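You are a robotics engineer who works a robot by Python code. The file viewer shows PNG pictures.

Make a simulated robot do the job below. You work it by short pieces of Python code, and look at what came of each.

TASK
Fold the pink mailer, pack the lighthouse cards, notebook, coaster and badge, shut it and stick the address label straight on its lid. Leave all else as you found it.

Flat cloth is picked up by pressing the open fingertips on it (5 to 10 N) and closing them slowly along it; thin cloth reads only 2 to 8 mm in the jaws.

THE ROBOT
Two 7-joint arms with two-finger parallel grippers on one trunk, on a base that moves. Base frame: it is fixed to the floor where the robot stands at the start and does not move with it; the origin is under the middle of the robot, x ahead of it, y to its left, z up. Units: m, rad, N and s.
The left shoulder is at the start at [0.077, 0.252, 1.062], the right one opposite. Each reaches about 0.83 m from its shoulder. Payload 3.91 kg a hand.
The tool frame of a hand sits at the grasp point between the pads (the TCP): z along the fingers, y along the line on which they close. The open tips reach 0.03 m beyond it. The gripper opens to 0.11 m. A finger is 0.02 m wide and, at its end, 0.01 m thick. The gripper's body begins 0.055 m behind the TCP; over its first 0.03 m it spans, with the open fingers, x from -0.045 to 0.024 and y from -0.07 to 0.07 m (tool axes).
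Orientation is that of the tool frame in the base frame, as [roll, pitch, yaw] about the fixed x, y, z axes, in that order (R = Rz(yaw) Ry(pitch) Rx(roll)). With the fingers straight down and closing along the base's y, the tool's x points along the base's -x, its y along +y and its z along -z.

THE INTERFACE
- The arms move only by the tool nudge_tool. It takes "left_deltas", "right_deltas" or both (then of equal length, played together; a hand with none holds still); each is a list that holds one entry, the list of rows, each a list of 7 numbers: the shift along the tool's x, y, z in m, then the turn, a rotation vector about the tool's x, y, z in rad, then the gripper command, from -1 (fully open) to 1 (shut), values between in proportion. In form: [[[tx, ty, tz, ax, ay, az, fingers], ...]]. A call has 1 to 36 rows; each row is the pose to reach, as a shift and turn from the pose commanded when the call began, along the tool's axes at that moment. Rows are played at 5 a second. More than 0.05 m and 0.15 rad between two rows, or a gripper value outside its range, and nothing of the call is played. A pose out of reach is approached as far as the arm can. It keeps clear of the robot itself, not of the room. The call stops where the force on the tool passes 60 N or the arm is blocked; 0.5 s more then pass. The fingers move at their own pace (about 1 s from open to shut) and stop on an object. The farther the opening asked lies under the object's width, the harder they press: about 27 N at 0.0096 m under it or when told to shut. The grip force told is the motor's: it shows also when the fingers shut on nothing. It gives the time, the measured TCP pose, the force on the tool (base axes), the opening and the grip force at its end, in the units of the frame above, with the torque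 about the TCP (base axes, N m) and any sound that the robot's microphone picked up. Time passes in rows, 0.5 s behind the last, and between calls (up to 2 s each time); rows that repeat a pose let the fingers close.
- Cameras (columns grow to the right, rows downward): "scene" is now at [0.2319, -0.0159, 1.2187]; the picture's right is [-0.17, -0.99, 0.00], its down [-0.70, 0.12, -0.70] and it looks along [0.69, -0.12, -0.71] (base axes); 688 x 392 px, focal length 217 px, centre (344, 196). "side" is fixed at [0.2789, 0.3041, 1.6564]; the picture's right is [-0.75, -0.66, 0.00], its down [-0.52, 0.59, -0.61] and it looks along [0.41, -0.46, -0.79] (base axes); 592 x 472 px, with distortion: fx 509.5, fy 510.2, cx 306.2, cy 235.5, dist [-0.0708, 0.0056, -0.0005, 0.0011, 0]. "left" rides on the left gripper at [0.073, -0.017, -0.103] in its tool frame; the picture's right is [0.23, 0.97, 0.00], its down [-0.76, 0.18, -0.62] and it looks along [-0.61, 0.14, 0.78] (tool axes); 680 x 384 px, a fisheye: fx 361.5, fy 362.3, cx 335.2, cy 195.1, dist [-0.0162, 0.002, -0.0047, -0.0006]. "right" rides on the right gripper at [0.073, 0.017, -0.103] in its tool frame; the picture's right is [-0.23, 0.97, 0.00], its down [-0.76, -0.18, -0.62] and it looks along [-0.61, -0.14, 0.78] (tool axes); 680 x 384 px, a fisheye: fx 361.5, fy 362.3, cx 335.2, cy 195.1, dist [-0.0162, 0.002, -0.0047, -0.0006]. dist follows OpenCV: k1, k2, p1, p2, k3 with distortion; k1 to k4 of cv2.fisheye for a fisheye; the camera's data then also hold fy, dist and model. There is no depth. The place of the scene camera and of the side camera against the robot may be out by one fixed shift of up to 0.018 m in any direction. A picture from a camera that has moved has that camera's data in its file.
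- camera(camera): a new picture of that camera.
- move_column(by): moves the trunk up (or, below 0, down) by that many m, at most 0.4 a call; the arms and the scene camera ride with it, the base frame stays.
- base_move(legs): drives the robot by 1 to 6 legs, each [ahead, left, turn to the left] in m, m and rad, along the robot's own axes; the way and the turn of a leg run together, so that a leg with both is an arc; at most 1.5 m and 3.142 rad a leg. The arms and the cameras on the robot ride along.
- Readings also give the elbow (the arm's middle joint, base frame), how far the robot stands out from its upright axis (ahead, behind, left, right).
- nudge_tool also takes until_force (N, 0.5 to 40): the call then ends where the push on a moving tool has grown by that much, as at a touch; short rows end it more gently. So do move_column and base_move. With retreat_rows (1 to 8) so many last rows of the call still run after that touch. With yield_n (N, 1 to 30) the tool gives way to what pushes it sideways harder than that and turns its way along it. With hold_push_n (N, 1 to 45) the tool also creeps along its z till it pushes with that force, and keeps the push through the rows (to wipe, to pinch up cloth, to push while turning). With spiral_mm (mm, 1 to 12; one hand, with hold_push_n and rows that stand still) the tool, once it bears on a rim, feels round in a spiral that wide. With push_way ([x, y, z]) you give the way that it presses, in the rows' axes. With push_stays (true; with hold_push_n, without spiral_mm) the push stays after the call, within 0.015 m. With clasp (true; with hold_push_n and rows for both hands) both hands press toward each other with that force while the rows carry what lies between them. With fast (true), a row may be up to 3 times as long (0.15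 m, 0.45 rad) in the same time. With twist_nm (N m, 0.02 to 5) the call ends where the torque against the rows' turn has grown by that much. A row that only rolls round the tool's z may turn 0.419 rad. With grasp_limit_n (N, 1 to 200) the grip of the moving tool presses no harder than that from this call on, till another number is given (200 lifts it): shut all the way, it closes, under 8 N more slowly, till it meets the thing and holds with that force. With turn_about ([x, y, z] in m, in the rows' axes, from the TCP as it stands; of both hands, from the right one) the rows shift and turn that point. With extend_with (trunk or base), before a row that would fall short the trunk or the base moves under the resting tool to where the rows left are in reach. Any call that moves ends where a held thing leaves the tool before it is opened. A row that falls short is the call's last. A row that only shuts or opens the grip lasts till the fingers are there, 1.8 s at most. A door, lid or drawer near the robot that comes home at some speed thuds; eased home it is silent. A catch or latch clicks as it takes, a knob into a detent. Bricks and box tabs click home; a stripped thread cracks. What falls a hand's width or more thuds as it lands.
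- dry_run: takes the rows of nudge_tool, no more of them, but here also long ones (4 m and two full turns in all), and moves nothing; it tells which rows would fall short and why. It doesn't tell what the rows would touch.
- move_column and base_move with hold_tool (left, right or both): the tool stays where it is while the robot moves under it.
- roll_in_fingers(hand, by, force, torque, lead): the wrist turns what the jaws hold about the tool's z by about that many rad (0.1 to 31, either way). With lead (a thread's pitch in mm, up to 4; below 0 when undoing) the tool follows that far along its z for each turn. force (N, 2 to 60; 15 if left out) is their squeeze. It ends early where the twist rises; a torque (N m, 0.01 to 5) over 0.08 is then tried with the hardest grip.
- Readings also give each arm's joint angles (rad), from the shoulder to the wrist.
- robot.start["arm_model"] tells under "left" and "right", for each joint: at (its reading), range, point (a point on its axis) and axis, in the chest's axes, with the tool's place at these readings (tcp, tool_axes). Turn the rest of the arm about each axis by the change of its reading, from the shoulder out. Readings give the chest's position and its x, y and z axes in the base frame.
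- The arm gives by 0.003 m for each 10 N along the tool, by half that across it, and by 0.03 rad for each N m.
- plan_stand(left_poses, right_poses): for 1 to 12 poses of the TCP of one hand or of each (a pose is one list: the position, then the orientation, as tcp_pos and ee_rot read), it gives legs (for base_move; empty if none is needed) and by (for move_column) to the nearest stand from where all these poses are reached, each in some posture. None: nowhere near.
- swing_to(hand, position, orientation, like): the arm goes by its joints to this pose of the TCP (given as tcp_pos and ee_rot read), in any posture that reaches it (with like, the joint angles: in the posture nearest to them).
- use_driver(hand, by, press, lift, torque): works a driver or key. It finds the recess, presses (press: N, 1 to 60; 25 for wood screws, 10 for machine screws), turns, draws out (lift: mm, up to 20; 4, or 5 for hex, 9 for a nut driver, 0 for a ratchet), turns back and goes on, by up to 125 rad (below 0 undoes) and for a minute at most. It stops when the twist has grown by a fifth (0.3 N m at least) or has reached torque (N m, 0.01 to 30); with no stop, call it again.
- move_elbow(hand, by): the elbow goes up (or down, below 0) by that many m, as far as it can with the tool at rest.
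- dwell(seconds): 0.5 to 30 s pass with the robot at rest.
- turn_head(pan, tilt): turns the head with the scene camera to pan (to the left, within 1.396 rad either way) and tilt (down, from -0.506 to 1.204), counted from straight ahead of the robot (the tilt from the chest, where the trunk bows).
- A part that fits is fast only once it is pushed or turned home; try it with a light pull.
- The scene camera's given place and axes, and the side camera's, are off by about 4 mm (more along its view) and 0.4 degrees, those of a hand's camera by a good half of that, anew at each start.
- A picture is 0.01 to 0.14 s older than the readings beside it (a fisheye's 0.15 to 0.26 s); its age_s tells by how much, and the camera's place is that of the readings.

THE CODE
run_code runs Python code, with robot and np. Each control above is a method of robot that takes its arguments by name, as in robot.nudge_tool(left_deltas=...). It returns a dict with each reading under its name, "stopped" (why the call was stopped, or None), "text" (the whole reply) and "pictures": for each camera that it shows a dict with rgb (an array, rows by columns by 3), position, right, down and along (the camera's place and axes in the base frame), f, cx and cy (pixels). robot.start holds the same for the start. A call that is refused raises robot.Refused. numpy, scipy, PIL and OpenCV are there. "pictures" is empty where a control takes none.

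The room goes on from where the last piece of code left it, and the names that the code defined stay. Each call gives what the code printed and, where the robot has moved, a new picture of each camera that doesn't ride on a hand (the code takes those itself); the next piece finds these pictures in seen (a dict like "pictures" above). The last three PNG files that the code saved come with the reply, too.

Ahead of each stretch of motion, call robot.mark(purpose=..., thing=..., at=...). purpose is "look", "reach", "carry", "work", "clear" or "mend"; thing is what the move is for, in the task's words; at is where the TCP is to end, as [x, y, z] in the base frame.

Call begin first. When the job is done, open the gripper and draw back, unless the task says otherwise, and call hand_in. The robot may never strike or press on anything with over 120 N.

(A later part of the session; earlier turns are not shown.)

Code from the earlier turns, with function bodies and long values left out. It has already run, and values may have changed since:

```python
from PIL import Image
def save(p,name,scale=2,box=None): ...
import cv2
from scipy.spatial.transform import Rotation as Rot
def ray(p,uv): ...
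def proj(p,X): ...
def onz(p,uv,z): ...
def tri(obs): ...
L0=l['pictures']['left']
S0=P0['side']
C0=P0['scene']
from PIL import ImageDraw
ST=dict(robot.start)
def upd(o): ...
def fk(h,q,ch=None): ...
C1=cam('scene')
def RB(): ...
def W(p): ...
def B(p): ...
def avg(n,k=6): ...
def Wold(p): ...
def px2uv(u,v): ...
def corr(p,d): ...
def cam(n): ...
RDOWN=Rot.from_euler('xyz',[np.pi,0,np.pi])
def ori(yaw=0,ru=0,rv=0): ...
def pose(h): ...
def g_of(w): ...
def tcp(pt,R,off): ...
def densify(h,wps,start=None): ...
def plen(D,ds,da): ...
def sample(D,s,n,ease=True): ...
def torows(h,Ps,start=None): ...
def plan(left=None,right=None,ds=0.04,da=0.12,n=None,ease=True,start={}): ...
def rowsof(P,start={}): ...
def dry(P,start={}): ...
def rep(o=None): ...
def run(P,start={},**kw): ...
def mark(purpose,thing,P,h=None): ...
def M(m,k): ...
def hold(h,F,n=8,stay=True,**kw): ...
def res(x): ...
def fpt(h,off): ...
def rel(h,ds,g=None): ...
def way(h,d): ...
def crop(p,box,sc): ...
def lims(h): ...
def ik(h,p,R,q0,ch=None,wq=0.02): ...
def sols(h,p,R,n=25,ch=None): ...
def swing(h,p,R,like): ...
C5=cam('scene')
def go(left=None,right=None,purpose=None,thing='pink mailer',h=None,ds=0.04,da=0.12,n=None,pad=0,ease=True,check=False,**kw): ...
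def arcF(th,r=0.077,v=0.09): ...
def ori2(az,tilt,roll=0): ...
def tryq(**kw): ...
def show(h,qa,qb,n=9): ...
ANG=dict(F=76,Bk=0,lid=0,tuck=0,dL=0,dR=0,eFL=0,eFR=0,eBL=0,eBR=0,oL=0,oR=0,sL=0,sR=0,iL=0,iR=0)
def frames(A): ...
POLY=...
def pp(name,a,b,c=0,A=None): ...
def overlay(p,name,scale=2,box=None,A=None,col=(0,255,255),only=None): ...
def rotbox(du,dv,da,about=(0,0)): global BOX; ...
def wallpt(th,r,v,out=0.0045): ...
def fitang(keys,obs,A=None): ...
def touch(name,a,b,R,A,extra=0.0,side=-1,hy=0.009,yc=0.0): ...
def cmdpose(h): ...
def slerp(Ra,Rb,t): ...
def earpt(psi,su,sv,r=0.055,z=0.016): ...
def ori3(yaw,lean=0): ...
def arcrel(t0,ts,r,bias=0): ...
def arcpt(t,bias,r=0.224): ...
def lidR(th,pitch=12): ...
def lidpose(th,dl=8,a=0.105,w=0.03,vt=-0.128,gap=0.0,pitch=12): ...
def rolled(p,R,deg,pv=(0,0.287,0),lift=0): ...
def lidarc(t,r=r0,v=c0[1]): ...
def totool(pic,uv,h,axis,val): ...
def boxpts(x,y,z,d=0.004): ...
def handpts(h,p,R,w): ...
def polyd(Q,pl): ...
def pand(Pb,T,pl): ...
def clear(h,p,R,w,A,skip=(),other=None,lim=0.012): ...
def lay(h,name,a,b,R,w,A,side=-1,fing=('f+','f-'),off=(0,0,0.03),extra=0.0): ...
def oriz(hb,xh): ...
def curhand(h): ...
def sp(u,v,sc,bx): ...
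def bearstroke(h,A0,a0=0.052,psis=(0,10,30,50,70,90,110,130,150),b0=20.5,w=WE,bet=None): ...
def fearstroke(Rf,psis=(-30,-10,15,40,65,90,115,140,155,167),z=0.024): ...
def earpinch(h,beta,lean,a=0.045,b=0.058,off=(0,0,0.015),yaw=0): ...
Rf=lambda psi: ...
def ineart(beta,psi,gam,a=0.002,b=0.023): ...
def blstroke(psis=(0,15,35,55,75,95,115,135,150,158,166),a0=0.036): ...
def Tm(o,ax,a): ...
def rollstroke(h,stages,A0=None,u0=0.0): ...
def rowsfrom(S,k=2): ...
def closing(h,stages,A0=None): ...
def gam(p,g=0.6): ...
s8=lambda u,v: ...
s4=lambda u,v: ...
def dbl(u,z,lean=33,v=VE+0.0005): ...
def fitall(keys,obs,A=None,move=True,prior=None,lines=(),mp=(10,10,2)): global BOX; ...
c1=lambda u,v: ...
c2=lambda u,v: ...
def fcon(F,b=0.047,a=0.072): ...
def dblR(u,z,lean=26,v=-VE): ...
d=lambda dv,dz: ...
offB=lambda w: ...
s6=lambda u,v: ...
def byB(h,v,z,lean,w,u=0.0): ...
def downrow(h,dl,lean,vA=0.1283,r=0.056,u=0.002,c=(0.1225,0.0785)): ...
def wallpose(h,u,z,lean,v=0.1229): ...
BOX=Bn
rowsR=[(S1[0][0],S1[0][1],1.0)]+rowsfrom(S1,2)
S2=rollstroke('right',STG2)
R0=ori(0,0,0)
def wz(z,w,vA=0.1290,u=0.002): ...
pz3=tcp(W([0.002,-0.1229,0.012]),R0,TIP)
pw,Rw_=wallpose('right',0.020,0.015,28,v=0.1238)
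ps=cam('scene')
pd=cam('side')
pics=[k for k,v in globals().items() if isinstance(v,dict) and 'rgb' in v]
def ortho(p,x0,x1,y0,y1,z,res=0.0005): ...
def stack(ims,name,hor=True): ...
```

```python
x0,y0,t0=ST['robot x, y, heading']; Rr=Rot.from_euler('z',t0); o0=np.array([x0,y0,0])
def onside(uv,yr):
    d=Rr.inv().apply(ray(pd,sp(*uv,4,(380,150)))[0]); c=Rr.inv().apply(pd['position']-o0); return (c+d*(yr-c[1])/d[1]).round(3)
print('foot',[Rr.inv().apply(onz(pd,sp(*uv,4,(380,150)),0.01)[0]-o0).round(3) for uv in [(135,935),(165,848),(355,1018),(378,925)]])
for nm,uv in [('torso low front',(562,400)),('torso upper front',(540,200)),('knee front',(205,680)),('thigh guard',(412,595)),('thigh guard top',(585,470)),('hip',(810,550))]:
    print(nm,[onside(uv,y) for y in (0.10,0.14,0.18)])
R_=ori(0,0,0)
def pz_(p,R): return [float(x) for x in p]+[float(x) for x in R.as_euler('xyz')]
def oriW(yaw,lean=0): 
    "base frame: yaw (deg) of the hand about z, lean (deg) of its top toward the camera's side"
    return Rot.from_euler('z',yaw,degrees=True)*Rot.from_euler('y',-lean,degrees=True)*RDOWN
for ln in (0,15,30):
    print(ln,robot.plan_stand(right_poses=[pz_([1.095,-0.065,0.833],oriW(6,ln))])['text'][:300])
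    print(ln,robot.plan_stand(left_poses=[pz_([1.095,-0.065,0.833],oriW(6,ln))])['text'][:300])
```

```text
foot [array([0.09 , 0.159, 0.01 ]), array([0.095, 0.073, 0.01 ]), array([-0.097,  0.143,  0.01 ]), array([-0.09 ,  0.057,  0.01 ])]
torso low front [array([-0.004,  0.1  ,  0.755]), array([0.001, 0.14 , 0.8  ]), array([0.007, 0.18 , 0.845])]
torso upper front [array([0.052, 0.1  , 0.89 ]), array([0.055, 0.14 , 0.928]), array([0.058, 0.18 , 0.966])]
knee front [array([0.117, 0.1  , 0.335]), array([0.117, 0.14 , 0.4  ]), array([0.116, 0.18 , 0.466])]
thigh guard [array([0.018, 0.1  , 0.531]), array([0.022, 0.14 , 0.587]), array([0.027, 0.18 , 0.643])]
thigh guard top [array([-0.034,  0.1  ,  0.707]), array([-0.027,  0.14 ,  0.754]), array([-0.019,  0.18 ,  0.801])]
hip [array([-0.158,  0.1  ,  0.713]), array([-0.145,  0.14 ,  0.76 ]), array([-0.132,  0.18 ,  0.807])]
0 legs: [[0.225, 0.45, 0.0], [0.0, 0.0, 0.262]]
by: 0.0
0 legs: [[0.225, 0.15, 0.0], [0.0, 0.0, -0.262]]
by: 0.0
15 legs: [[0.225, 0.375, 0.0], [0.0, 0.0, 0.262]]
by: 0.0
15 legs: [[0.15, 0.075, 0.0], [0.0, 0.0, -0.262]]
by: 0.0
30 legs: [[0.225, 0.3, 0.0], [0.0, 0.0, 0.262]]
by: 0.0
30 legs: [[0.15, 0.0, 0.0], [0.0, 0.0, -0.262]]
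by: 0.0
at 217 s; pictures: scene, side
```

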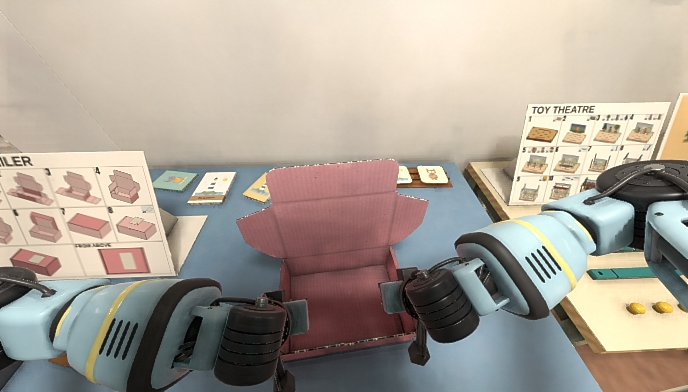

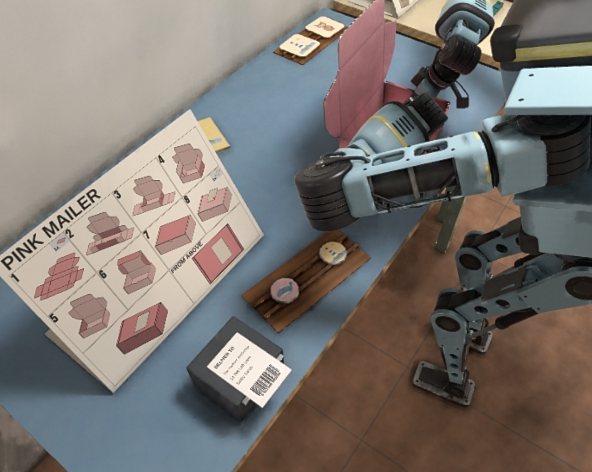

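```python
print(tri([(ps,(144.3,151.0)),(pd,(191.3,109.5))]), tri([(ps,(176.5,275.0)),(pd,(263.2,234.5))]))
def chest_at(x,y,th,zc):
    f=(zc-1.0723)/(1.174-1.0723); bow=0.563+f*(0.415-0.563); ah=0.058+f*(0.036-0.058)
    Rz=Rot.from_euler('z',th); return np.array([x,y,zc])+Rz.apply([ah,0,0]),(Rz*Rot.from_euler('y',bow)).as_matrix()
c_tr=np.array([0.93,-0.114,1.078]); c_br=np.array([0.795,-0.137,0.801]); c_dir=np.array([-0.05,0.426,0])
CARD=np.array([c_br+(c_tr-c_br)*a+c_dir*b for a in np.linspace(0,1,25) for b in np.r_[np.linspace(0,0.3,12),np.linspace(0.35,1,10)]])
def lidpts(A):
    T=frames(A); out=[]
    from matplotlib.path import Path
def panelpts(A,keys,st=0.012):
    T=frames(A); out=[]
    for k in keys:
        pl=np.array(POLY[k]); E=np.vstack([np.linspace(pl[i],pl[(i+1)%len(pl)],max(2,int(np.linalg.norm(pl[i]-pl[(i+1)%len(pl)])/st))) for i in range(len(pl))])
        c=pl.mean(0); E=np.vstack([E,c+(E[::2]-c)*0.6,c+(E[::4]-c)*0.25]); out.append((np.c_[E,np.zeros(len(E)),np.ones(len(E))]@T[k].T)[:,:3])
    return W(np.vstack(out))
LIDP=panelpts(ANG,['lid','tuck','dL','dR'])
def segd(P,a,b):
    t=np.clip((P-a)@(b-a)/((b-a)@(b-a)),0,1); return np.linalg.norm(P-a-t[:,None]*(b-a),axis=1).min()
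def armclear(h,q,ch,P):
    p,R,J=fk(h,q,ch); m=J[3]+(J[5]-J[3])*0.7
    return min(segd(P,J[1],J[3])-0.06,segd(P,J[3],m)-0.062,segd(P,m,J[5])-0.05,segd(P,J[5],p-R[:,2]*0.12)-0.052)
def best(h,p,R,ch,n=14):
    S=sols(h,p,R,n,ch)
    return sorted([(round(armclear(h,q,ch,CARD),3),round(armclear(h,q,ch,LIDP),3),fk(h,q,ch)[2][3].round(2),q.round(2)) for q in S],key=lambda t:-min(t[0],t[1]))
edge=lambda y:0.49+(0.23-y)*0.113
pc_=np.array([1.095,-0.0655,0.833])
for h,cands in [('right',[(-0.15,0.4),(-0.2,0.55),(-0.25,0.7),(-0.15,0.55)]),('left',[(-0.55,-0.1),(-0.6,-0.3),(-0.6,-0.45),(-0.55,-0.3)])]:
    for y,th in cands:
        x=edge(y)-0.055-0.14*abs(np.sin(th-0.116))
        for zc in (1.174,1.25):
            ch=chest_at(x,y,th,zc); r=best(h,pc_,oriW(6.8,0),ch)
            print(h,round(x,3),y,th,zc,'sh',fk(h,np.zeros(7),ch)[2][1].round(2),r[:1],r[-1:][0][:3] if r else None)
```

```text
(array([ 0.9323, -0.1117,  1.0629]), [0.0009, 0.0009]) (array([ 0.7847, -0.1257,  0.8035]), [0.0003, 0.0003])
right 0.439 -0.15 0.4 1.174 sh [ 0.59 -0.36  1.17] [(np.float64(0.037), np.float64(0.039), array([ 0.91, -0.3 ,  1.11]), array([ 1.84,  0.29, -1.79,  0.88, -1.51,  1.28, -2.26]))] (np.float64(-0.026), np.float64(0.145), array([ 0.84, -0.14,  1.17]))
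right 0.439 -0.15 0.4 1.25 sh [ 0.57 -0.37  1.24] [(np.float64(-0.016), np.float64(0.112), array([ 0.85, -0.22,  1.13]), array([ 1.59, -0.02, -2.2 ,  0.25,  2.12, -1.15,  0.52]))] (np.float64(-0.026), np.float64(0.117), array([ 0.84, -0.2 ,  1.13]))
right 0.425 -0.2 0.55 1.174 sh [ 0.6  -0.39  1.17] [(np.float64(0.041), np.float64(0.037), array([ 0.92, -0.3 ,  1.14]), array([ 1.93,  0.35, -2.04,  0.88, -1.28,  1.17, -2.23]))] (np.float64(-0.047), np.float64(0.071), array([ 0.8 , -0.17,  1.01]))
right 0.425 -0.2 0.55 1.25 sh [ 0.59 -0.39  1.24] [(np.float64(-0.007), np.float64(0.092), array([ 0.86, -0.23,  1.13]), array([ 1.48,  0.09, -1.22,  0.25, -1.97,  1.27, -2.56]))] (np.float64(-0.018), np.float64(0.106), array([ 0.85, -0.21,  1.13]))
right 0.412 -0.25 0.7 1.174 sh [ 0.62 -0.41  1.17] [(np.float64(0.036), np.float64(0.051), array([ 0.92, -0.27,  1.17]), array([ 2.08,  0.34, -2.51,  0.87,  2.33, -1.  ,  0.84]))] (np.float64(-0.051), np.float64(0.116), array([ 0.82, -0.14,  1.13]))
right 0.412 -0.25 0.7 1.25 sh [ 0.6  -0.42  1.24] [(np.float64(-0.005), np.float64(0.084), array([ 0.86, -0.23,  1.13]), array([ 1.59,  0.13, -2.44,  0.19,  2.44, -1.14,  0.57]))] (np.float64(-0.005), np.float64(0.084), array([ 0.86, -0.24,  1.13]))
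right 0.419 -0.15 0.55 1.174 sh [ 0.6  -0.34  1.17] [(np.float64(0.044), np.float64(0.05), array([ 0.93, -0.3 ,  1.14]), array([ 1.93,  0.52, -1.99,  1.05, -1.38,  1.17, -2.21]))] (np.float64(-0.039), np.float64(0.159), array([ 0.82, -0.09,  1.16]))
right 0.419 -0.15 0.55 1.25 sh [ 0.58 -0.34  1.24] [(np.float64(0.019), np.float64(0.076), array([ 0.89, -0.27,  1.13]), array([ 1.51,  0.38, -1.56,  0.69, -1.7 ,  1.23, -2.38]))] (np.float64(-0.037), np.float64(0.171), array([ 0.82, -0.13,  1.16]))
left 0.493 -0.55 -0.1 1.174 sh [ 0.57 -0.3   1.17] [(np.float64(0.031), np.float64(0.063), array([ 0.9 , -0.29,  1.12]), array([ 1.88,  0.07,  1.91,  0.99, -1.67, -1.24, -0.84]))] (np.float64(-0.059), np.float64(0.141), array([ 0.79, -0.1 ,  1.02]))
left 0.493 -0.55 -0.1 1.25 sh [ 0.56 -0.3   1.24] [(np.float64(-0.0), np.float64(0.107), array([ 0.87, -0.24,  1.14]), array([ 1.56,  0.2 ,  1.84,  0.61, -1.55, -1.2 , -0.64]))] (np.float64(-0.061), np.float64(0.157), array([ 0.8 , -0.13,  1.1 ]))
left 0.472 -0.6 -0.3 1.174 sh [ 0.6  -0.38  1.17] [(np.float64(0.044), np.float64(0.028), array([ 0.92, -0.3 ,  1.11]), array([ 1.83,  0.42,  1.9 ,  0.9 , -1.62, -1.28, -0.92]))] (np.float64(-0.06), np.float64(0.11), array([ 0.79, -0.13,  1.06]))
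left 0.472 -0.6 -0.3 1.25 sh [ 0.58 -0.37  1.24] [(np.float64(0.009), np.float64(0.082), array([ 0.88, -0.25,  1.13]), array([ 1.47,  0.55,  1.89,  0.5 , -1.49, -1.22, -0.69]))] (np.float64(-0.045), np.float64(0.12), array([ 0.82, -0.18,  1.11]))
left 0.454 -0.6 -0.45 1.174 sh [ 0.61 -0.4   1.17] [(np.float64(0.034), np.float64(0.06), array([ 0.92, -0.27,  1.18]), array([-1.  ,  2.35, -0.74,  0.9 , -2.36, -0.98, -0.82]))] (np.float64(-0.056), np.float64(0.108), array([ 0.8 , -0.13,  1.09]))
left 0.454 -0.6 -0.45 1.25 sh [ 0.6  -0.39  1.24] [(np.float64(0.018), np.float64(0.067), array([ 0.89, -0.27,  1.13]), array([ 1.42,  0.7 ,  1.97,  0.53, -1.47, -1.23, -0.75]))] (np.float64(-0.044), np.float64(0.122), array([ 0.82, -0.18,  1.12]))
left 0.467 -0.55 -0.3 1.174 sh [ 0.59 -0.33  1.17] [(np.float64(0.043), np.float64(0.047), array([ 0.92, -0.3 ,  1.12]), array([ 1.88,  0.28,  1.93,  1.06, -1.65, -1.23, -0.93]))] (np.float64(-0.061), np.float64(0.16), array([ 0.8 , -0.07,  1.12]))
left 0.467 -0.55 -0.3 1.25 sh [ 0.58 -0.32  1.24] [(np.float64(0.019), np.float64(0.087), array([ 0.89, -0.27,  1.14]), array([ 1.56,  0.37,  1.94,  0.75, -1.54, -1.18, -0.76]))] (np.float64(-0.061), np.float64(0.172), array([ 0.81, -0.11,  1.12]))
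at 217 s; pictures: none, as the robot has not moved
```

```python
def follow(h,q,rows,ch=None,sub=2):
    out=[]; q=np.array(q,float)
    for r in rows:
        for _ in range(sub): q,e,a=ik(h,r[0],r[1],q,ch,0.02)
        out.append((q.copy(),e,a))
    return out
q=[1.53,1.47,-1.74,1.93,2.33,-0.79,-0.11]
F1=follow('right',q,rowsR); print(F1[-1][0].round(2),'meas [1.94 1.26 -1.72 2.34 1.74 -0.9 0.99]')
F2=follow('right',[1.94,1.26,-1.72,2.34,1.74,-0.9,0.99],rowsfrom(S2,2)); print(F2[-1][0].round(2),'meas [1.98 0.81 -1.81 2.31 1.41 -1.25 1.55]')
F3=follow('right',[1.9,0.73,-1.92,2.21,1.26,-1.29,1.57],[(pz3+(pw-pz3)*f,slerp(R0,Rw_,f)) for f in np.linspace(0,1,6)]); print(F3[-1][0].round(2),'meas [1.84 0.7 -2.05 2.42 0.59 -1.45 1.95]')
p,R=pose('right')
print(robot.dry_run(right_deltas=[torows('right',[(p+[0,0,0.2],R,0.0)],None)]))
```

```text
[ 1.83  1.26 -1.61  2.34  1.72 -0.93  1.01] meas [1.94 1.26 -1.72 2.34 1.74 -0.9 0.99]
[ 2.01  0.8  -1.83  2.3   1.42 -1.24  1.55] meas [1.98 0.81 -1.81 2.31 1.41 -1.25 1.55]
[ 1.81  0.7  -2.03  2.42  0.57 -1.47  1.94] meas [1.84 0.7 -2.05 2.42 0.59 -1.45 1.95]
{'stopped': None, 'text': 'right hand would fall short: row 1 (row 1: joint 4 at its end (1 is at the shoulder); short by 0.126 m and 0.0 rad; the last pose is in reach with the trunk moved by 0.05 m; with extend_with the robot looks for a place from which the rows are in reach)', 'right hand would fall short': 'row 1 (row 1: joint 4 at its end (1 is at the shoulder); short by 0.126 m and 0.0 rad; the last pose is in reach with the trunk moved by 0.05 m; with extend_with the robot looks for a place from which the rows are in reach)', 'pictures': {}}
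at 217 s; pictures: scene, side
```

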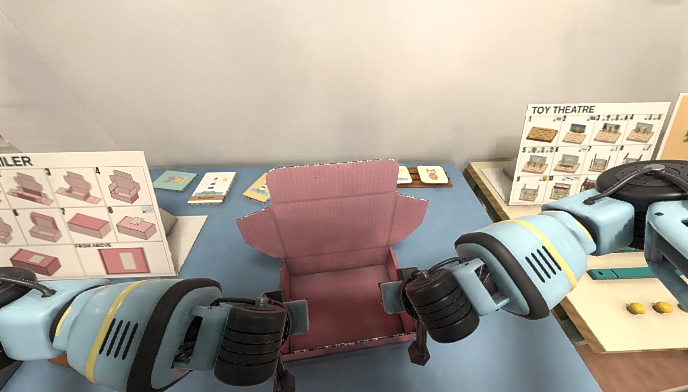

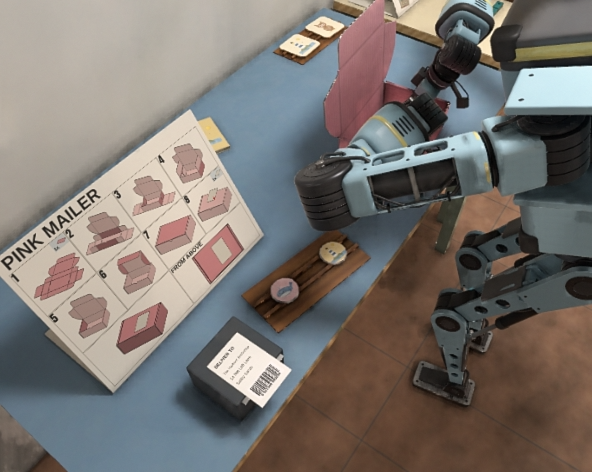

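```python
from scipy.spatial import cKDTree
c_tr=np.array([0.932,-0.112,1.067]); c_br=np.array([0.785,-0.128,0.801])
CARD=np.array([c_br+(c_tr-c_br)*a+c_dir*b for a in np.linspace(0,1,25) for b in np.r_[np.linspace(0,0.3,12),np.linspace(0.35,1,10)]])
WALLP=panelpts(ANG,['F','Bk','oL','oR','iL','iR'])
KT={'card':cKDTree(CARD),'lid':cKDTree(LIDP),'walls':cKDTree(WALLP)}
def path(start,wps,ds=0.04,da=0.12):
    D=densify('right',[(w[0],w[1],0) for w in wps],start); s=plen([(a,b,0) for a,b,_ in D],ds,da); return sample(D,s,int(np.ceil(s[-1])),False)
def objpts(L,Wd): return np.array([[x,y,z] for x in np.linspace(-L/2,L/2,7) for y in np.linspace(-Wd/2,Wd/2,5) for z in (0.031,0.018)])
def simulate(h,q,rows,ch,w=0.105,obj=None,verbose=False):
    worst={}; 
    for i,((q,e,a),r) in enumerate(zip(follow(h,q,rows,ch,1),rows)):
        H=W(np.vstack([v[::6] for v in handpts(h,r[0],r[1],w).values()]))
        if obj is not None: H=np.vstack([H,r[0]+r[1].apply(obj)])
        m={'arm/card':armclear(h,q,ch,CARD),'arm/lid':armclear(h,q,ch,LIDP),'hand/card':KT['card'].query(H)[0].min(),'hand/lid':KT['lid'].query(H)[0].min(),'hand/walls':KT['walls'].query(H)[0].min(),
           'jl':float(np.min(np.minimum(q-lims(h)[:,0],lims(h)[:,1]-q))),'err':-e}
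        if verbose: print(i,r[0].round(3),'el',fk(h,q,ch)[2][3].round(2),q.round(2),{k:round(float(v),3) for k,v in m.items()})
        for k,v in m.items():
            if k not in worst or v<worst[k][0]: worst[k]=(round(float(v),3),i)
    return q,worst
def swivels(h,p,R,ch,q0):
    "postures along the self-motion, from q0, by elbow height"
    out=[]; 
    for sg in (1,-1):
        q,e,a=ik(h,p,R,np.array(q0),ch,0.002)
        for k in range(14):
            J=np.array([np.r_[(fk(h,q+d,ch)[0]-fk(h,q,ch)[0]),Rot.from_matrix(fk(h,q+d,ch)[1]@fk(h,q,ch)[1].T).as_rotvec()] for d in np.eye(7)*1e-4]).T
            n=np.linalg.svd(J)[2][-1]
            if k==0: n*=sg*np.sign(fk(h,q+n*1e-3,ch)[2][3,2]-fk(h,q,ch)[2][3,2])
            else: n*=np.sign(n@nprev)
            nprev=n; q,e,a=ik(h,p,R,q+n*0.15,ch,0.002)
            if e>0.001: break
            out.append((sg*(k+1),q.copy()))
    return [q for _,q in sorted(out,key=lambda t:t[0])]
aB=np.degrees(BOX['a']); pbox=W([0.005,0,0.032]); Rbox=oriW(aB-90)
for y,th,zc in [(-0.05,0.4,1.19),(-0.10,0.5,1.19),(-0.05,0.25,1.19)]:
    x=edge(y)-0.06-0.14*abs(np.sin(th-0.116)); ch=chest_at(x,y,th,zc); Rc_=oriW(6.8)
    print('stand',round(x,3),y,th,'sh',fk('right',np.zeros(7),ch)[2][1].round(2))
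    rows=path((pc_,Rc_),[(pc_+[0,0,0.08],Rc_),([1.03,-0.2,1.1],oriW(-5,10)),([0.92,-0.38,1.19],oriW(-35,10)),([0.80,-0.50,1.19],oriW(-60,0)),(pbox+[-0.01,0,0.27],oriW(-72,0)),(pbox+[0,0,0.1],Rbox),(pbox,Rbox)])
    for q in swivels('right',pc_,Rc_,ch,[1.93,0.52,-1.99,1.05,1.76,-1.17,0.9])[10::3]:
        qe,wst=simulate('right',q,rows,ch,0.105,objpts(0.148,0.105)); print(' el',fk('right',q,ch)[2][3].round(2),q.round(2),wst)
```

```text
stand 0.422 -0.05 0.4 sh [ 0.57 -0.26  1.18]
 el [ 0.89 -0.28  1.1 ] [ 1.68  0.54 -1.57  1.04  1.43 -1.33  0.8 ] {'arm/card': (0.032, 0), 'arm/lid': (0.02, 5), 'hand/card': (0.039, 3), 'hand/lid': (0.015, 27), 'hand/walls': (0.013, 27), 'jl': (0.02, 12), 'err': (-0.024, 13)}
 el [ 0.9  -0.28  1.13] [ 1.84  0.52 -1.89  1.04  1.67 -1.19  0.8 ] {'arm/card': (0.037, 0), 'arm/lid': (0.037, 27), 'hand/card': (0.039, 3), 'hand/lid': (0.015, 27), 'hand/walls': (0.013, 27), 'jl': (0.02, 12), 'err': (-0.024, 13)}
 el [ 0.9  -0.25  1.18] [ 2.01  0.43 -2.29  1.04  2.01 -1.    0.74] {'arm/card': (0.042, 0), 'arm/lid': (0.037, 27), 'hand/card': (0.039, 3), 'hand/lid': (0.015, 27), 'hand/walls': (0.013, 27), 'jl': (0.02, 9), 'err': (-0.024, 13)}
 el [ 0.9  -0.23  1.2 ] [ 2.09  0.34 -2.55  1.04  2.28 -0.9   0.66] {'arm/card': (0.044, 0), 'arm/lid': (0.037, 27), 'hand/card': (0.039, 3), 'hand/lid': (0.015, 27), 'hand/walls': (0.013, 27), 'jl': (0.02, 0), 'err': (-0.024, 13)}
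 el [ 0.9  -0.23  1.2 ] [ 2.09  0.34 -2.55  1.04  2.28 -0.9   0.66] {'arm/card': (0.044, 0), 'arm/lid': (0.037, 27), 'hand/card': (0.039, 3), 'hand/lid': (0.015, 27), 'hand/walls': (0.013, 27), 'jl': (0.02, 0), 'err': (-0.024, 13)}
 el [ 0.9  -0.23  1.2 ] [ 2.09  0.34 -2.55  1.04  2.28 -0.9   0.66] {'arm/card': (0.044, 0), 'arm/lid': (0.037, 27), 'hand/card': (0.039, 3), 'hand/lid': (0.015, 27), 'hand/walls': (0.013, 27), 'jl': (0.02, 0), 'err': (-0.024, 13)}
stand 0.415 -0.1 0.5 sh [ 0.58 -0.3   1.18]
 el [ 0.9 -0.3  1.1] [ 1.69  0.57 -1.57  1.03  1.44 -1.33  0.86] {'arm/card': (0.04, 0), 'arm/lid': (0.018, 4), 'hand/card': (0.039, 3), 'hand/lid': (0.015, 27), 'hand/walls': (0.013, 27), 'jl': (0.02, 11), 'err': (-0.01, 12)}
 el [ 0.91 -0.29  1.14] [ 1.84  0.55 -1.89  1.03  1.68 -1.19  0.86] {'arm/card': (0.044, 0), 'arm/lid': (0.037, 27), 'hand/card': (0.039, 3), 'hand/lid': (0.015, 27), 'hand/walls': (0.013, 27), 'jl': (0.02, 12), 'err': (-0.01, 12)}
 el [ 0.91 -0.26  1.18] [ 2.01  0.46 -2.3   1.03  2.02 -1.    0.8 ] {'arm/card': (0.048, 0), 'arm/lid': (0.037, 27), 'hand/card': (0.039, 3), 'hand/lid': (0.015, 27), 'hand/walls': (0.013, 27), 'jl': (0.02, 8), 'err': (-0.01, 12)}
 el [ 0.91 -0.24  1.2 ] [ 2.09  0.38 -2.55  1.03  2.28 -0.9   0.72] {'arm/card': (0.048, 0), 'arm/lid': (0.037, 27), 'hand/card': (0.039, 3), 'hand/lid': (0.015, 27), 'hand/walls': (0.013, 27), 'jl': (0.02, 0), 'err': (-0.01, 12)}
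 el [ 0.91 -0.24  1.2 ] [ 2.09  0.38 -2.55  1.03  2.28 -0.9   0.72] {'arm/card': (0.048, 0), 'arm/lid': (0.037, 27), 'hand/card': (0.039, 3), 'hand/lid': (0.015, 27), 'hand/walls': (0.013, 27), 'jl': (0.02, 0), 'err': (-0.01, 12)}
 el [ 0.91 -0.24  1.2 ] [ 2.09  0.38 -2.55  1.03  2.28 -0.9   0.72] {'arm/card': (0.048, 0), 'arm/lid': (0.037, 27), 'hand/card': (0.039, 3), 'hand/lid': (0.015, 27), 'hand/walls': (0.013, 27), 'jl': (0.02, 0), 'err': (-0.01, 12)}
stand 0.443 -0.05 0.25 sh [ 0.55 -0.28  1.18]
 el [ 0.88 -0.27  1.09] [ 1.68  0.3  -1.54  0.89  1.4  -1.36  0.74] {'arm/card': (0.024, 0), 'arm/lid': (0.016, 4), 'hand/card': (0.039, 3), 'hand/lid': (0.015, 27), 'hand/walls': (0.013, 27), 'jl': (0.02, 12), 'err': (-0.007, 14)}
 el [ 0.88 -0.27  1.12] [ 1.81  0.29 -1.85  0.89  1.66 -1.23  0.74] {'arm/card': (0.029, 0), 'arm/lid': (0.037, 27), 'hand/card': (0.039, 3), 'hand/lid': (0.015, 27), 'hand/walls': (0.013, 27), 'jl': (0.02, 14), 'err': (-0.007, 14)}
 el [ 0.89 -0.25  1.16] [ 1.96  0.21 -2.25  0.89  2.04 -1.06  0.69] {'arm/card': (0.034, 0), 'arm/lid': (0.037, 27), 'hand/card': (0.039, 3), 'hand/lid': (0.015, 27), 'hand/walls': (0.013, 27), 'jl': (0.02, 10), 'err': (-0.008, 14)}
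 el [ 0.88 -0.22  1.18] [ 2.04  0.12 -2.53  0.89  2.34 -0.95  0.6 ] {'arm/card': (0.035, 0), 'arm/lid': (0.037, 27), 'hand/card': (0.039, 3), 'hand/lid': (0.015, 27), 'hand/walls': (0.013, 27), 'jl': (0.02, 2), 'err': (-0.008, 14)}
 el [ 0.88 -0.22  1.19] [ 2.05  0.12 -2.55  0.89  2.37 -0.95  0.59] {'arm/card': (0.035, 0), 'arm/lid': (0.037, 27), 'hand/card': (0.039, 3), 'hand/lid': (0.015, 27), 'hand/walls': (0.013, 27), 'jl': (0.02, 2), 'err': (-0.008, 14)}
 el [ 0.88 -0.22  1.19] [ 2.05  0.12 -2.55  0.89  2.37 -0.95  0.59] {'arm/card': (0.035, 0), 'arm/lid': (0.037, 27), 'hand/card': (0.039, 3), 'hand/lid': (0.015, 27), 'hand/walls': (0.013, 27), 'jl': (0.02, 2), 'err': (-0.008, 14)}
at 217 s; pictures: none, as the robot has not moved
```

```python
save(C0,'a.png',2); save(L0,'b.png',2); save(S0,'c.png',2)
```

```text
at 217 s; pictures: a.png, b.png, c.png
```

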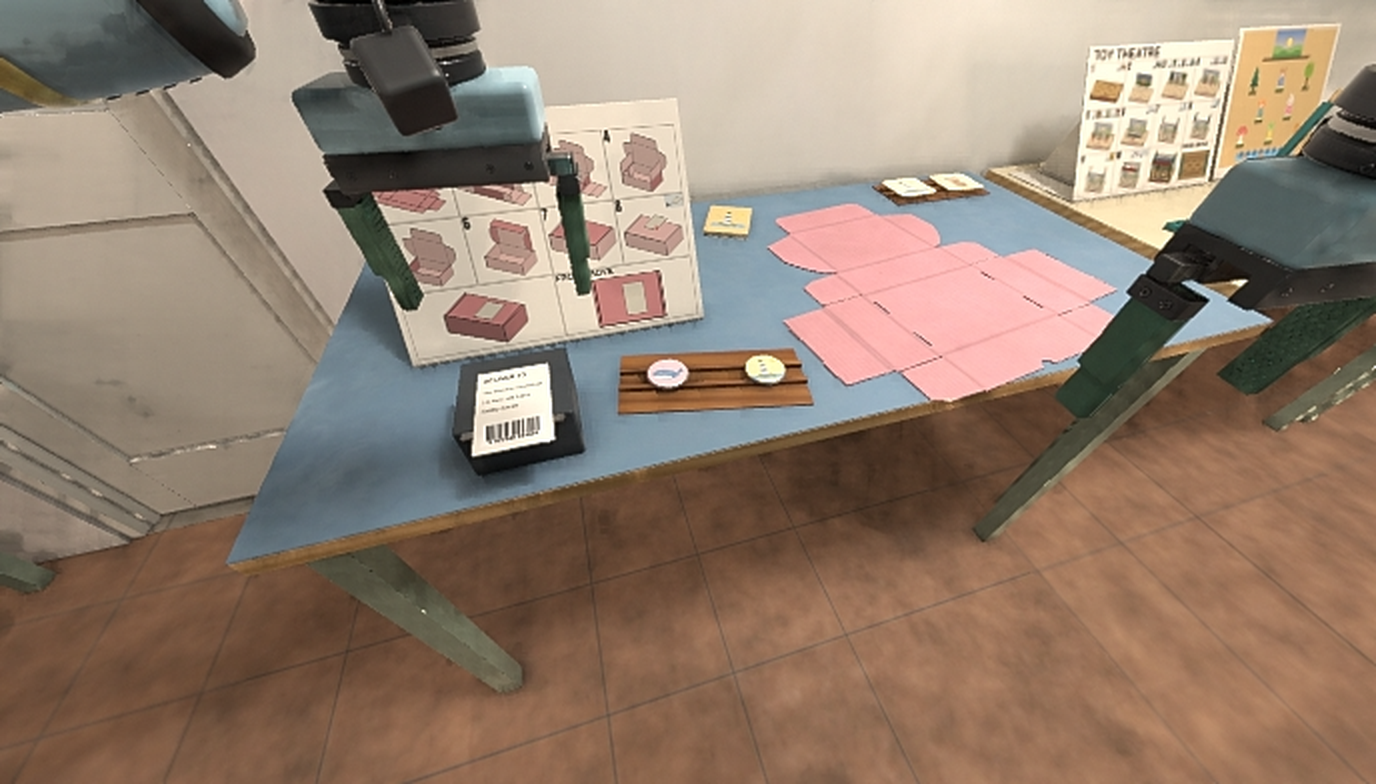

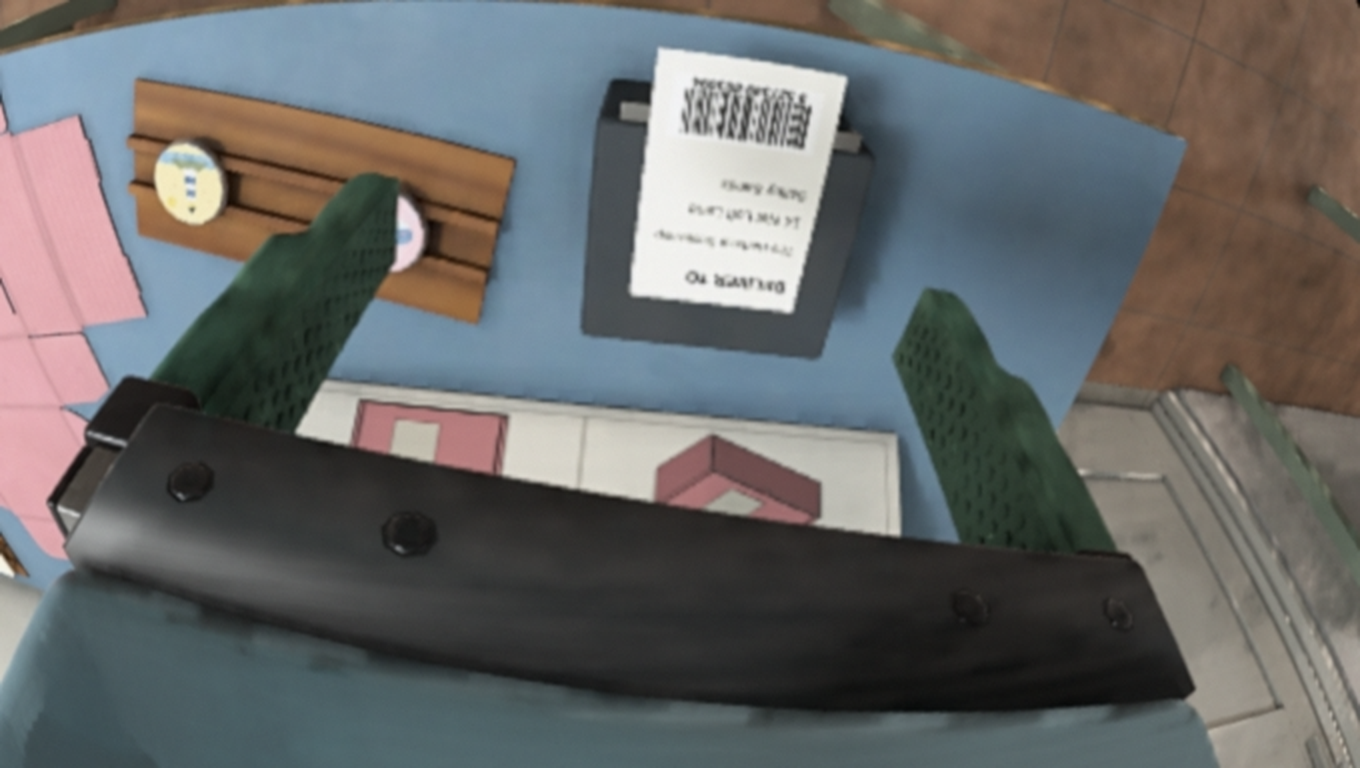

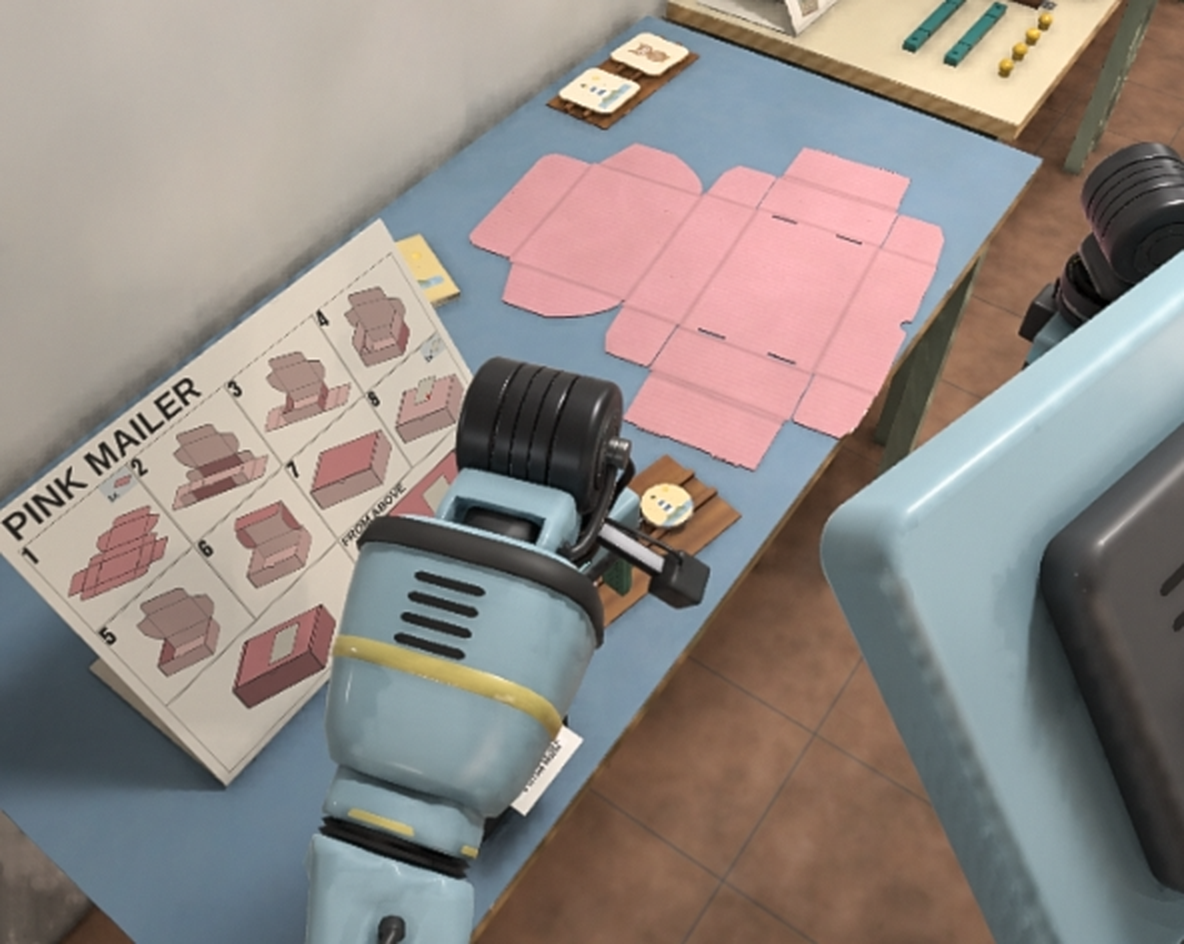

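```python
st={k:cmdpose(k) for k in('left','right')}
P={h:[(pose(h)[0]+[0,0,0.001],pose(h)[1],g_of(0.03)),(pose(h)[0]+[0,0,0.006],pose(h)[1],g_of(0.034))] for h in('left','right')}
robot.mark(purpose='clear',thing='pink mailer',at=[float(x) for x in pose('right')[0]+[0,0,0.088]])
o=run(P,st,grasp_limit_n=200)
o=upd(robot.move_column(by=0.08)); rep(o)
print(ST['chest position'],ST['chest axes'],ST['trunk travel left (down, up)'])
ps=cam('scene'); overlay(gam(ps),'s.png',4,(200,150,500,390))
```

```text
> left joints allow a turn about the tool's z of: [5.585, -2.618]
  > right joints allow a turn about the tool's z of: [2.793, -5.411]
  > stops so far: 1, the hardest at 65 N
l tcp [-0.003   0.1217  0.0443] tip [0.0112 0.1222 0.0178] F [-0.7  0.2  0.9] T [ 0.01 -0.02 -0.02] w 0.0335 q [ 1.61  0.5  -1.79  2.33  0.58 -1.66  1.86]
r tcp [ 0.0075 -0.1282  0.0448] tip [ 0.0216 -0.1281  0.0183] F [ 0.3 -0.2 -0.5] T [ 0.02  0.01 -0.02] w 0.0333 q [ 1.83  0.72 -2.04  2.44  0.57 -1.46  1.94]
  > stops so far: 1, the hardest at 65 N
l tcp [-0.0042  0.1212  0.1222] tip [0.0097 0.1216 0.0956] F [0.8 0.  0.7] T [-0.01  0.   -0.04] w 0.0335 q [ 0.83  0.48 -1.21  2.18  0.35 -1.78  1.3 ]
r tcp [ 0.0068 -0.1308  0.1234] tip [ 0.0207 -0.1308  0.0968] F [ 1.1 -0.7  0.2] T [ 0.    0.02 -0.01] w 0.0333 q [ 0.92  0.76 -1.28  2.29  0.47 -1.62  1.39]
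[0.3778, -0.5917, 1.2566] [[0.9597, 0.2334, -0.1567], [-0.2363, 0.9717, 0.0], [0.1523, 0.037, 0.9876]] [-0.507, 0.007]
at 220 s; pictures: scene, side, s.png
```

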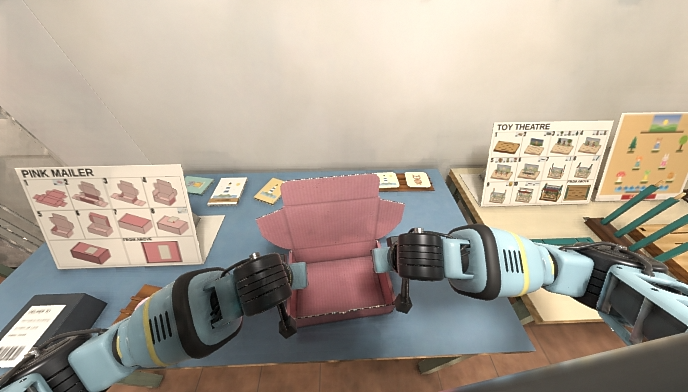

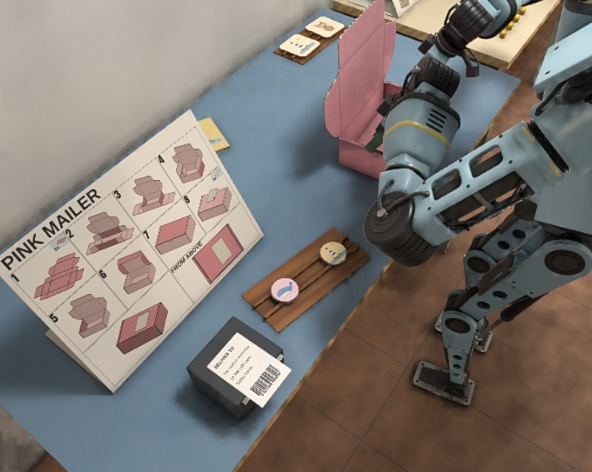

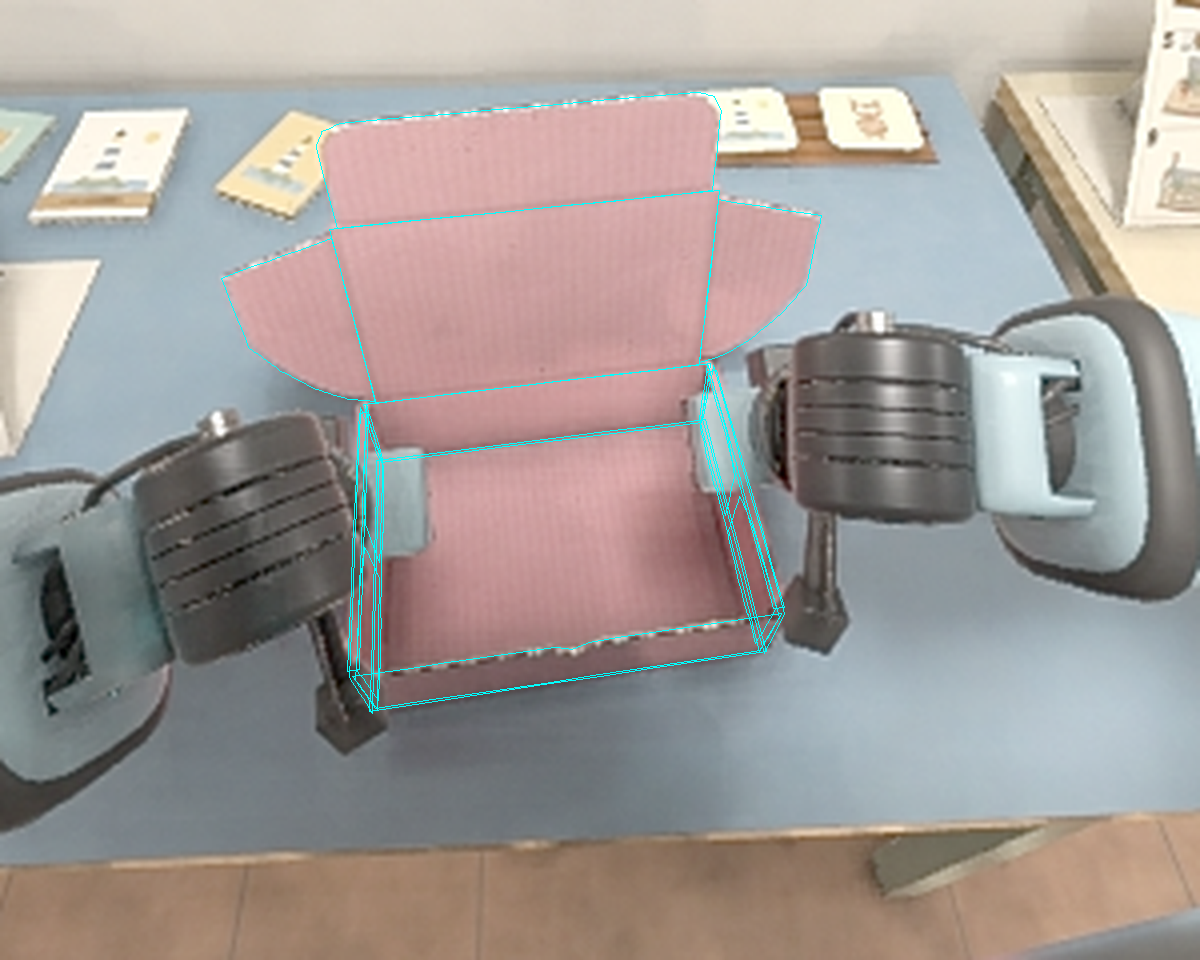

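```python
pd2=cam('side'); save(gam(pd2),'d.png',4,(380,60,592,420))
def chest_at(x,y,th,zc):
    Z=[1.0723,1.174,1.2566]; bow=np.polyval(np.polyfit(Z,[0.563,0.415,0.157],2),zc); ah=np.polyval(np.polyfit(Z,[0.058,0.036,-0.0106],2),zc)
    Rz=Rot.from_euler('z',th); return np.array([x,y,zc])+Rz.apply([ah,0,0]),(Rz*Rot.from_euler('y',bow)).as_matrix()
for uv in [(0,865),(1199,810),(600,840)]: print(onz(ps,sp(*uv,4,(200,150)),0.801))
```

```text
[[ 0.549  -0.2436  0.801 ]]
[[ 0.6218 -0.924   0.801 ]]
[[ 0.5836 -0.5782  0.801 ]]
at 220 s; pictures: d.png
```

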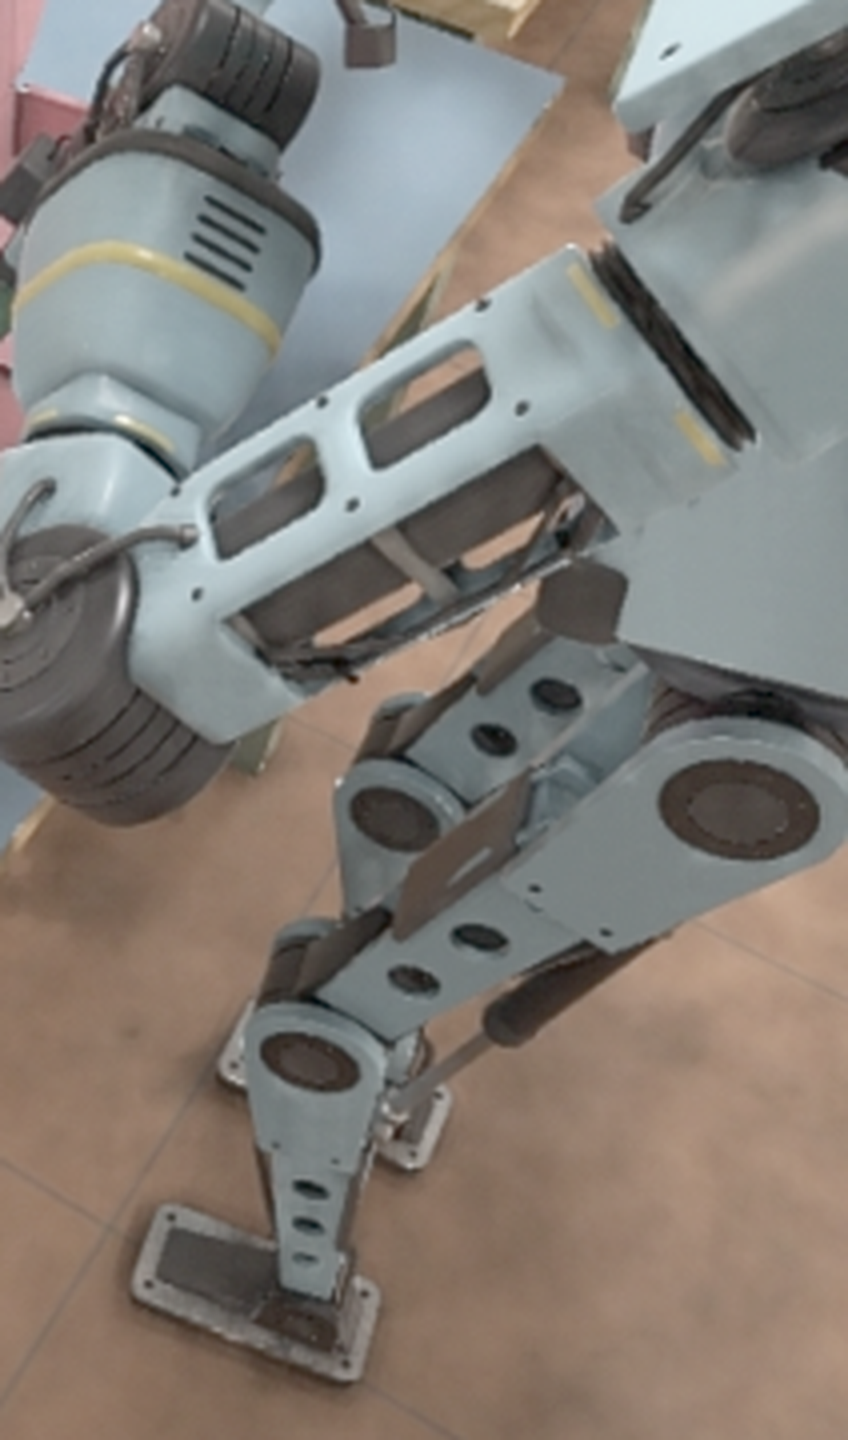

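```python
def onside(uv,yr):
    d=Rr.inv().apply(ray(pd2,sp(*uv,4,(380,60)))[0]); c=Rr.inv().apply(pd2['position']-o0); return (c+d*(yr-c[1])/d[1]).round(3)
for nm,uv in [('torso low front',(545,610)),('knee front',(248,1040)),('thigh guard',(398,935)),('thigh guard top',(530,775)),('hip',(738,808))]:
    print(nm,[onside(uv,y) for y in (0.10,0.14,0.18)])
# the same corner in both pictures fixes its lateral place
for y in (0.10,0.12,0.14,0.16,0.18):
    d=Rr.inv().apply(ray(pd,sp(810,550,4,(380,150)))[0]); c=Rr.inv().apply(pd['position']-o0); a=c+d*(y-c[1])/d[1]; b=onside((738,808),y)
    ca=Rot.from_euler('y',0.415).inv().apply(a-[0.036,0,1.174]); cb=Rot.from_euler('y',0.157).inv().apply(b-[-0.0106,0,1.2566]); print(y,ca.round(3),cb.round(3))
```

```text
torso low front [array([0.039, 0.1  , 0.859]), array([0.043, 0.14 , 0.898]), array([0.046, 0.18 , 0.938])]
knee front [array([0.09 , 0.1  , 0.358]), array([0.09 , 0.14 , 0.422]), array([0.091, 0.18 , 0.487])]
thigh guard [array([0.031, 0.1  , 0.545]), array([0.035, 0.14 , 0.601]), array([0.039, 0.18 , 0.656])]
thigh guard top [array([0.007, 0.1  , 0.734]), array([0.012, 0.14 , 0.78 ]), array([0.017, 0.18 , 0.826])]
hip [array([-0.096,  0.1  ,  0.77 ]), array([-0.085,  0.14 ,  0.814]), array([-0.075,  0.18 ,  0.858])]
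0.1 [ 0.008  0.1   -0.5  ] [-0.008  0.1   -0.494]
0.12 [ 0.005  0.12  -0.476] [-0.007  0.12  -0.471]
0.14 [ 0.001  0.14  -0.452] [-0.004  0.14  -0.449]
0.16 [-0.002  0.16  -0.428] [-0.003  0.16  -0.426]
0.18 [-0.005  0.18  -0.404] [-0.001  0.18  -0.404]
at 220 s; pictures: none, as the robot has not moved
```

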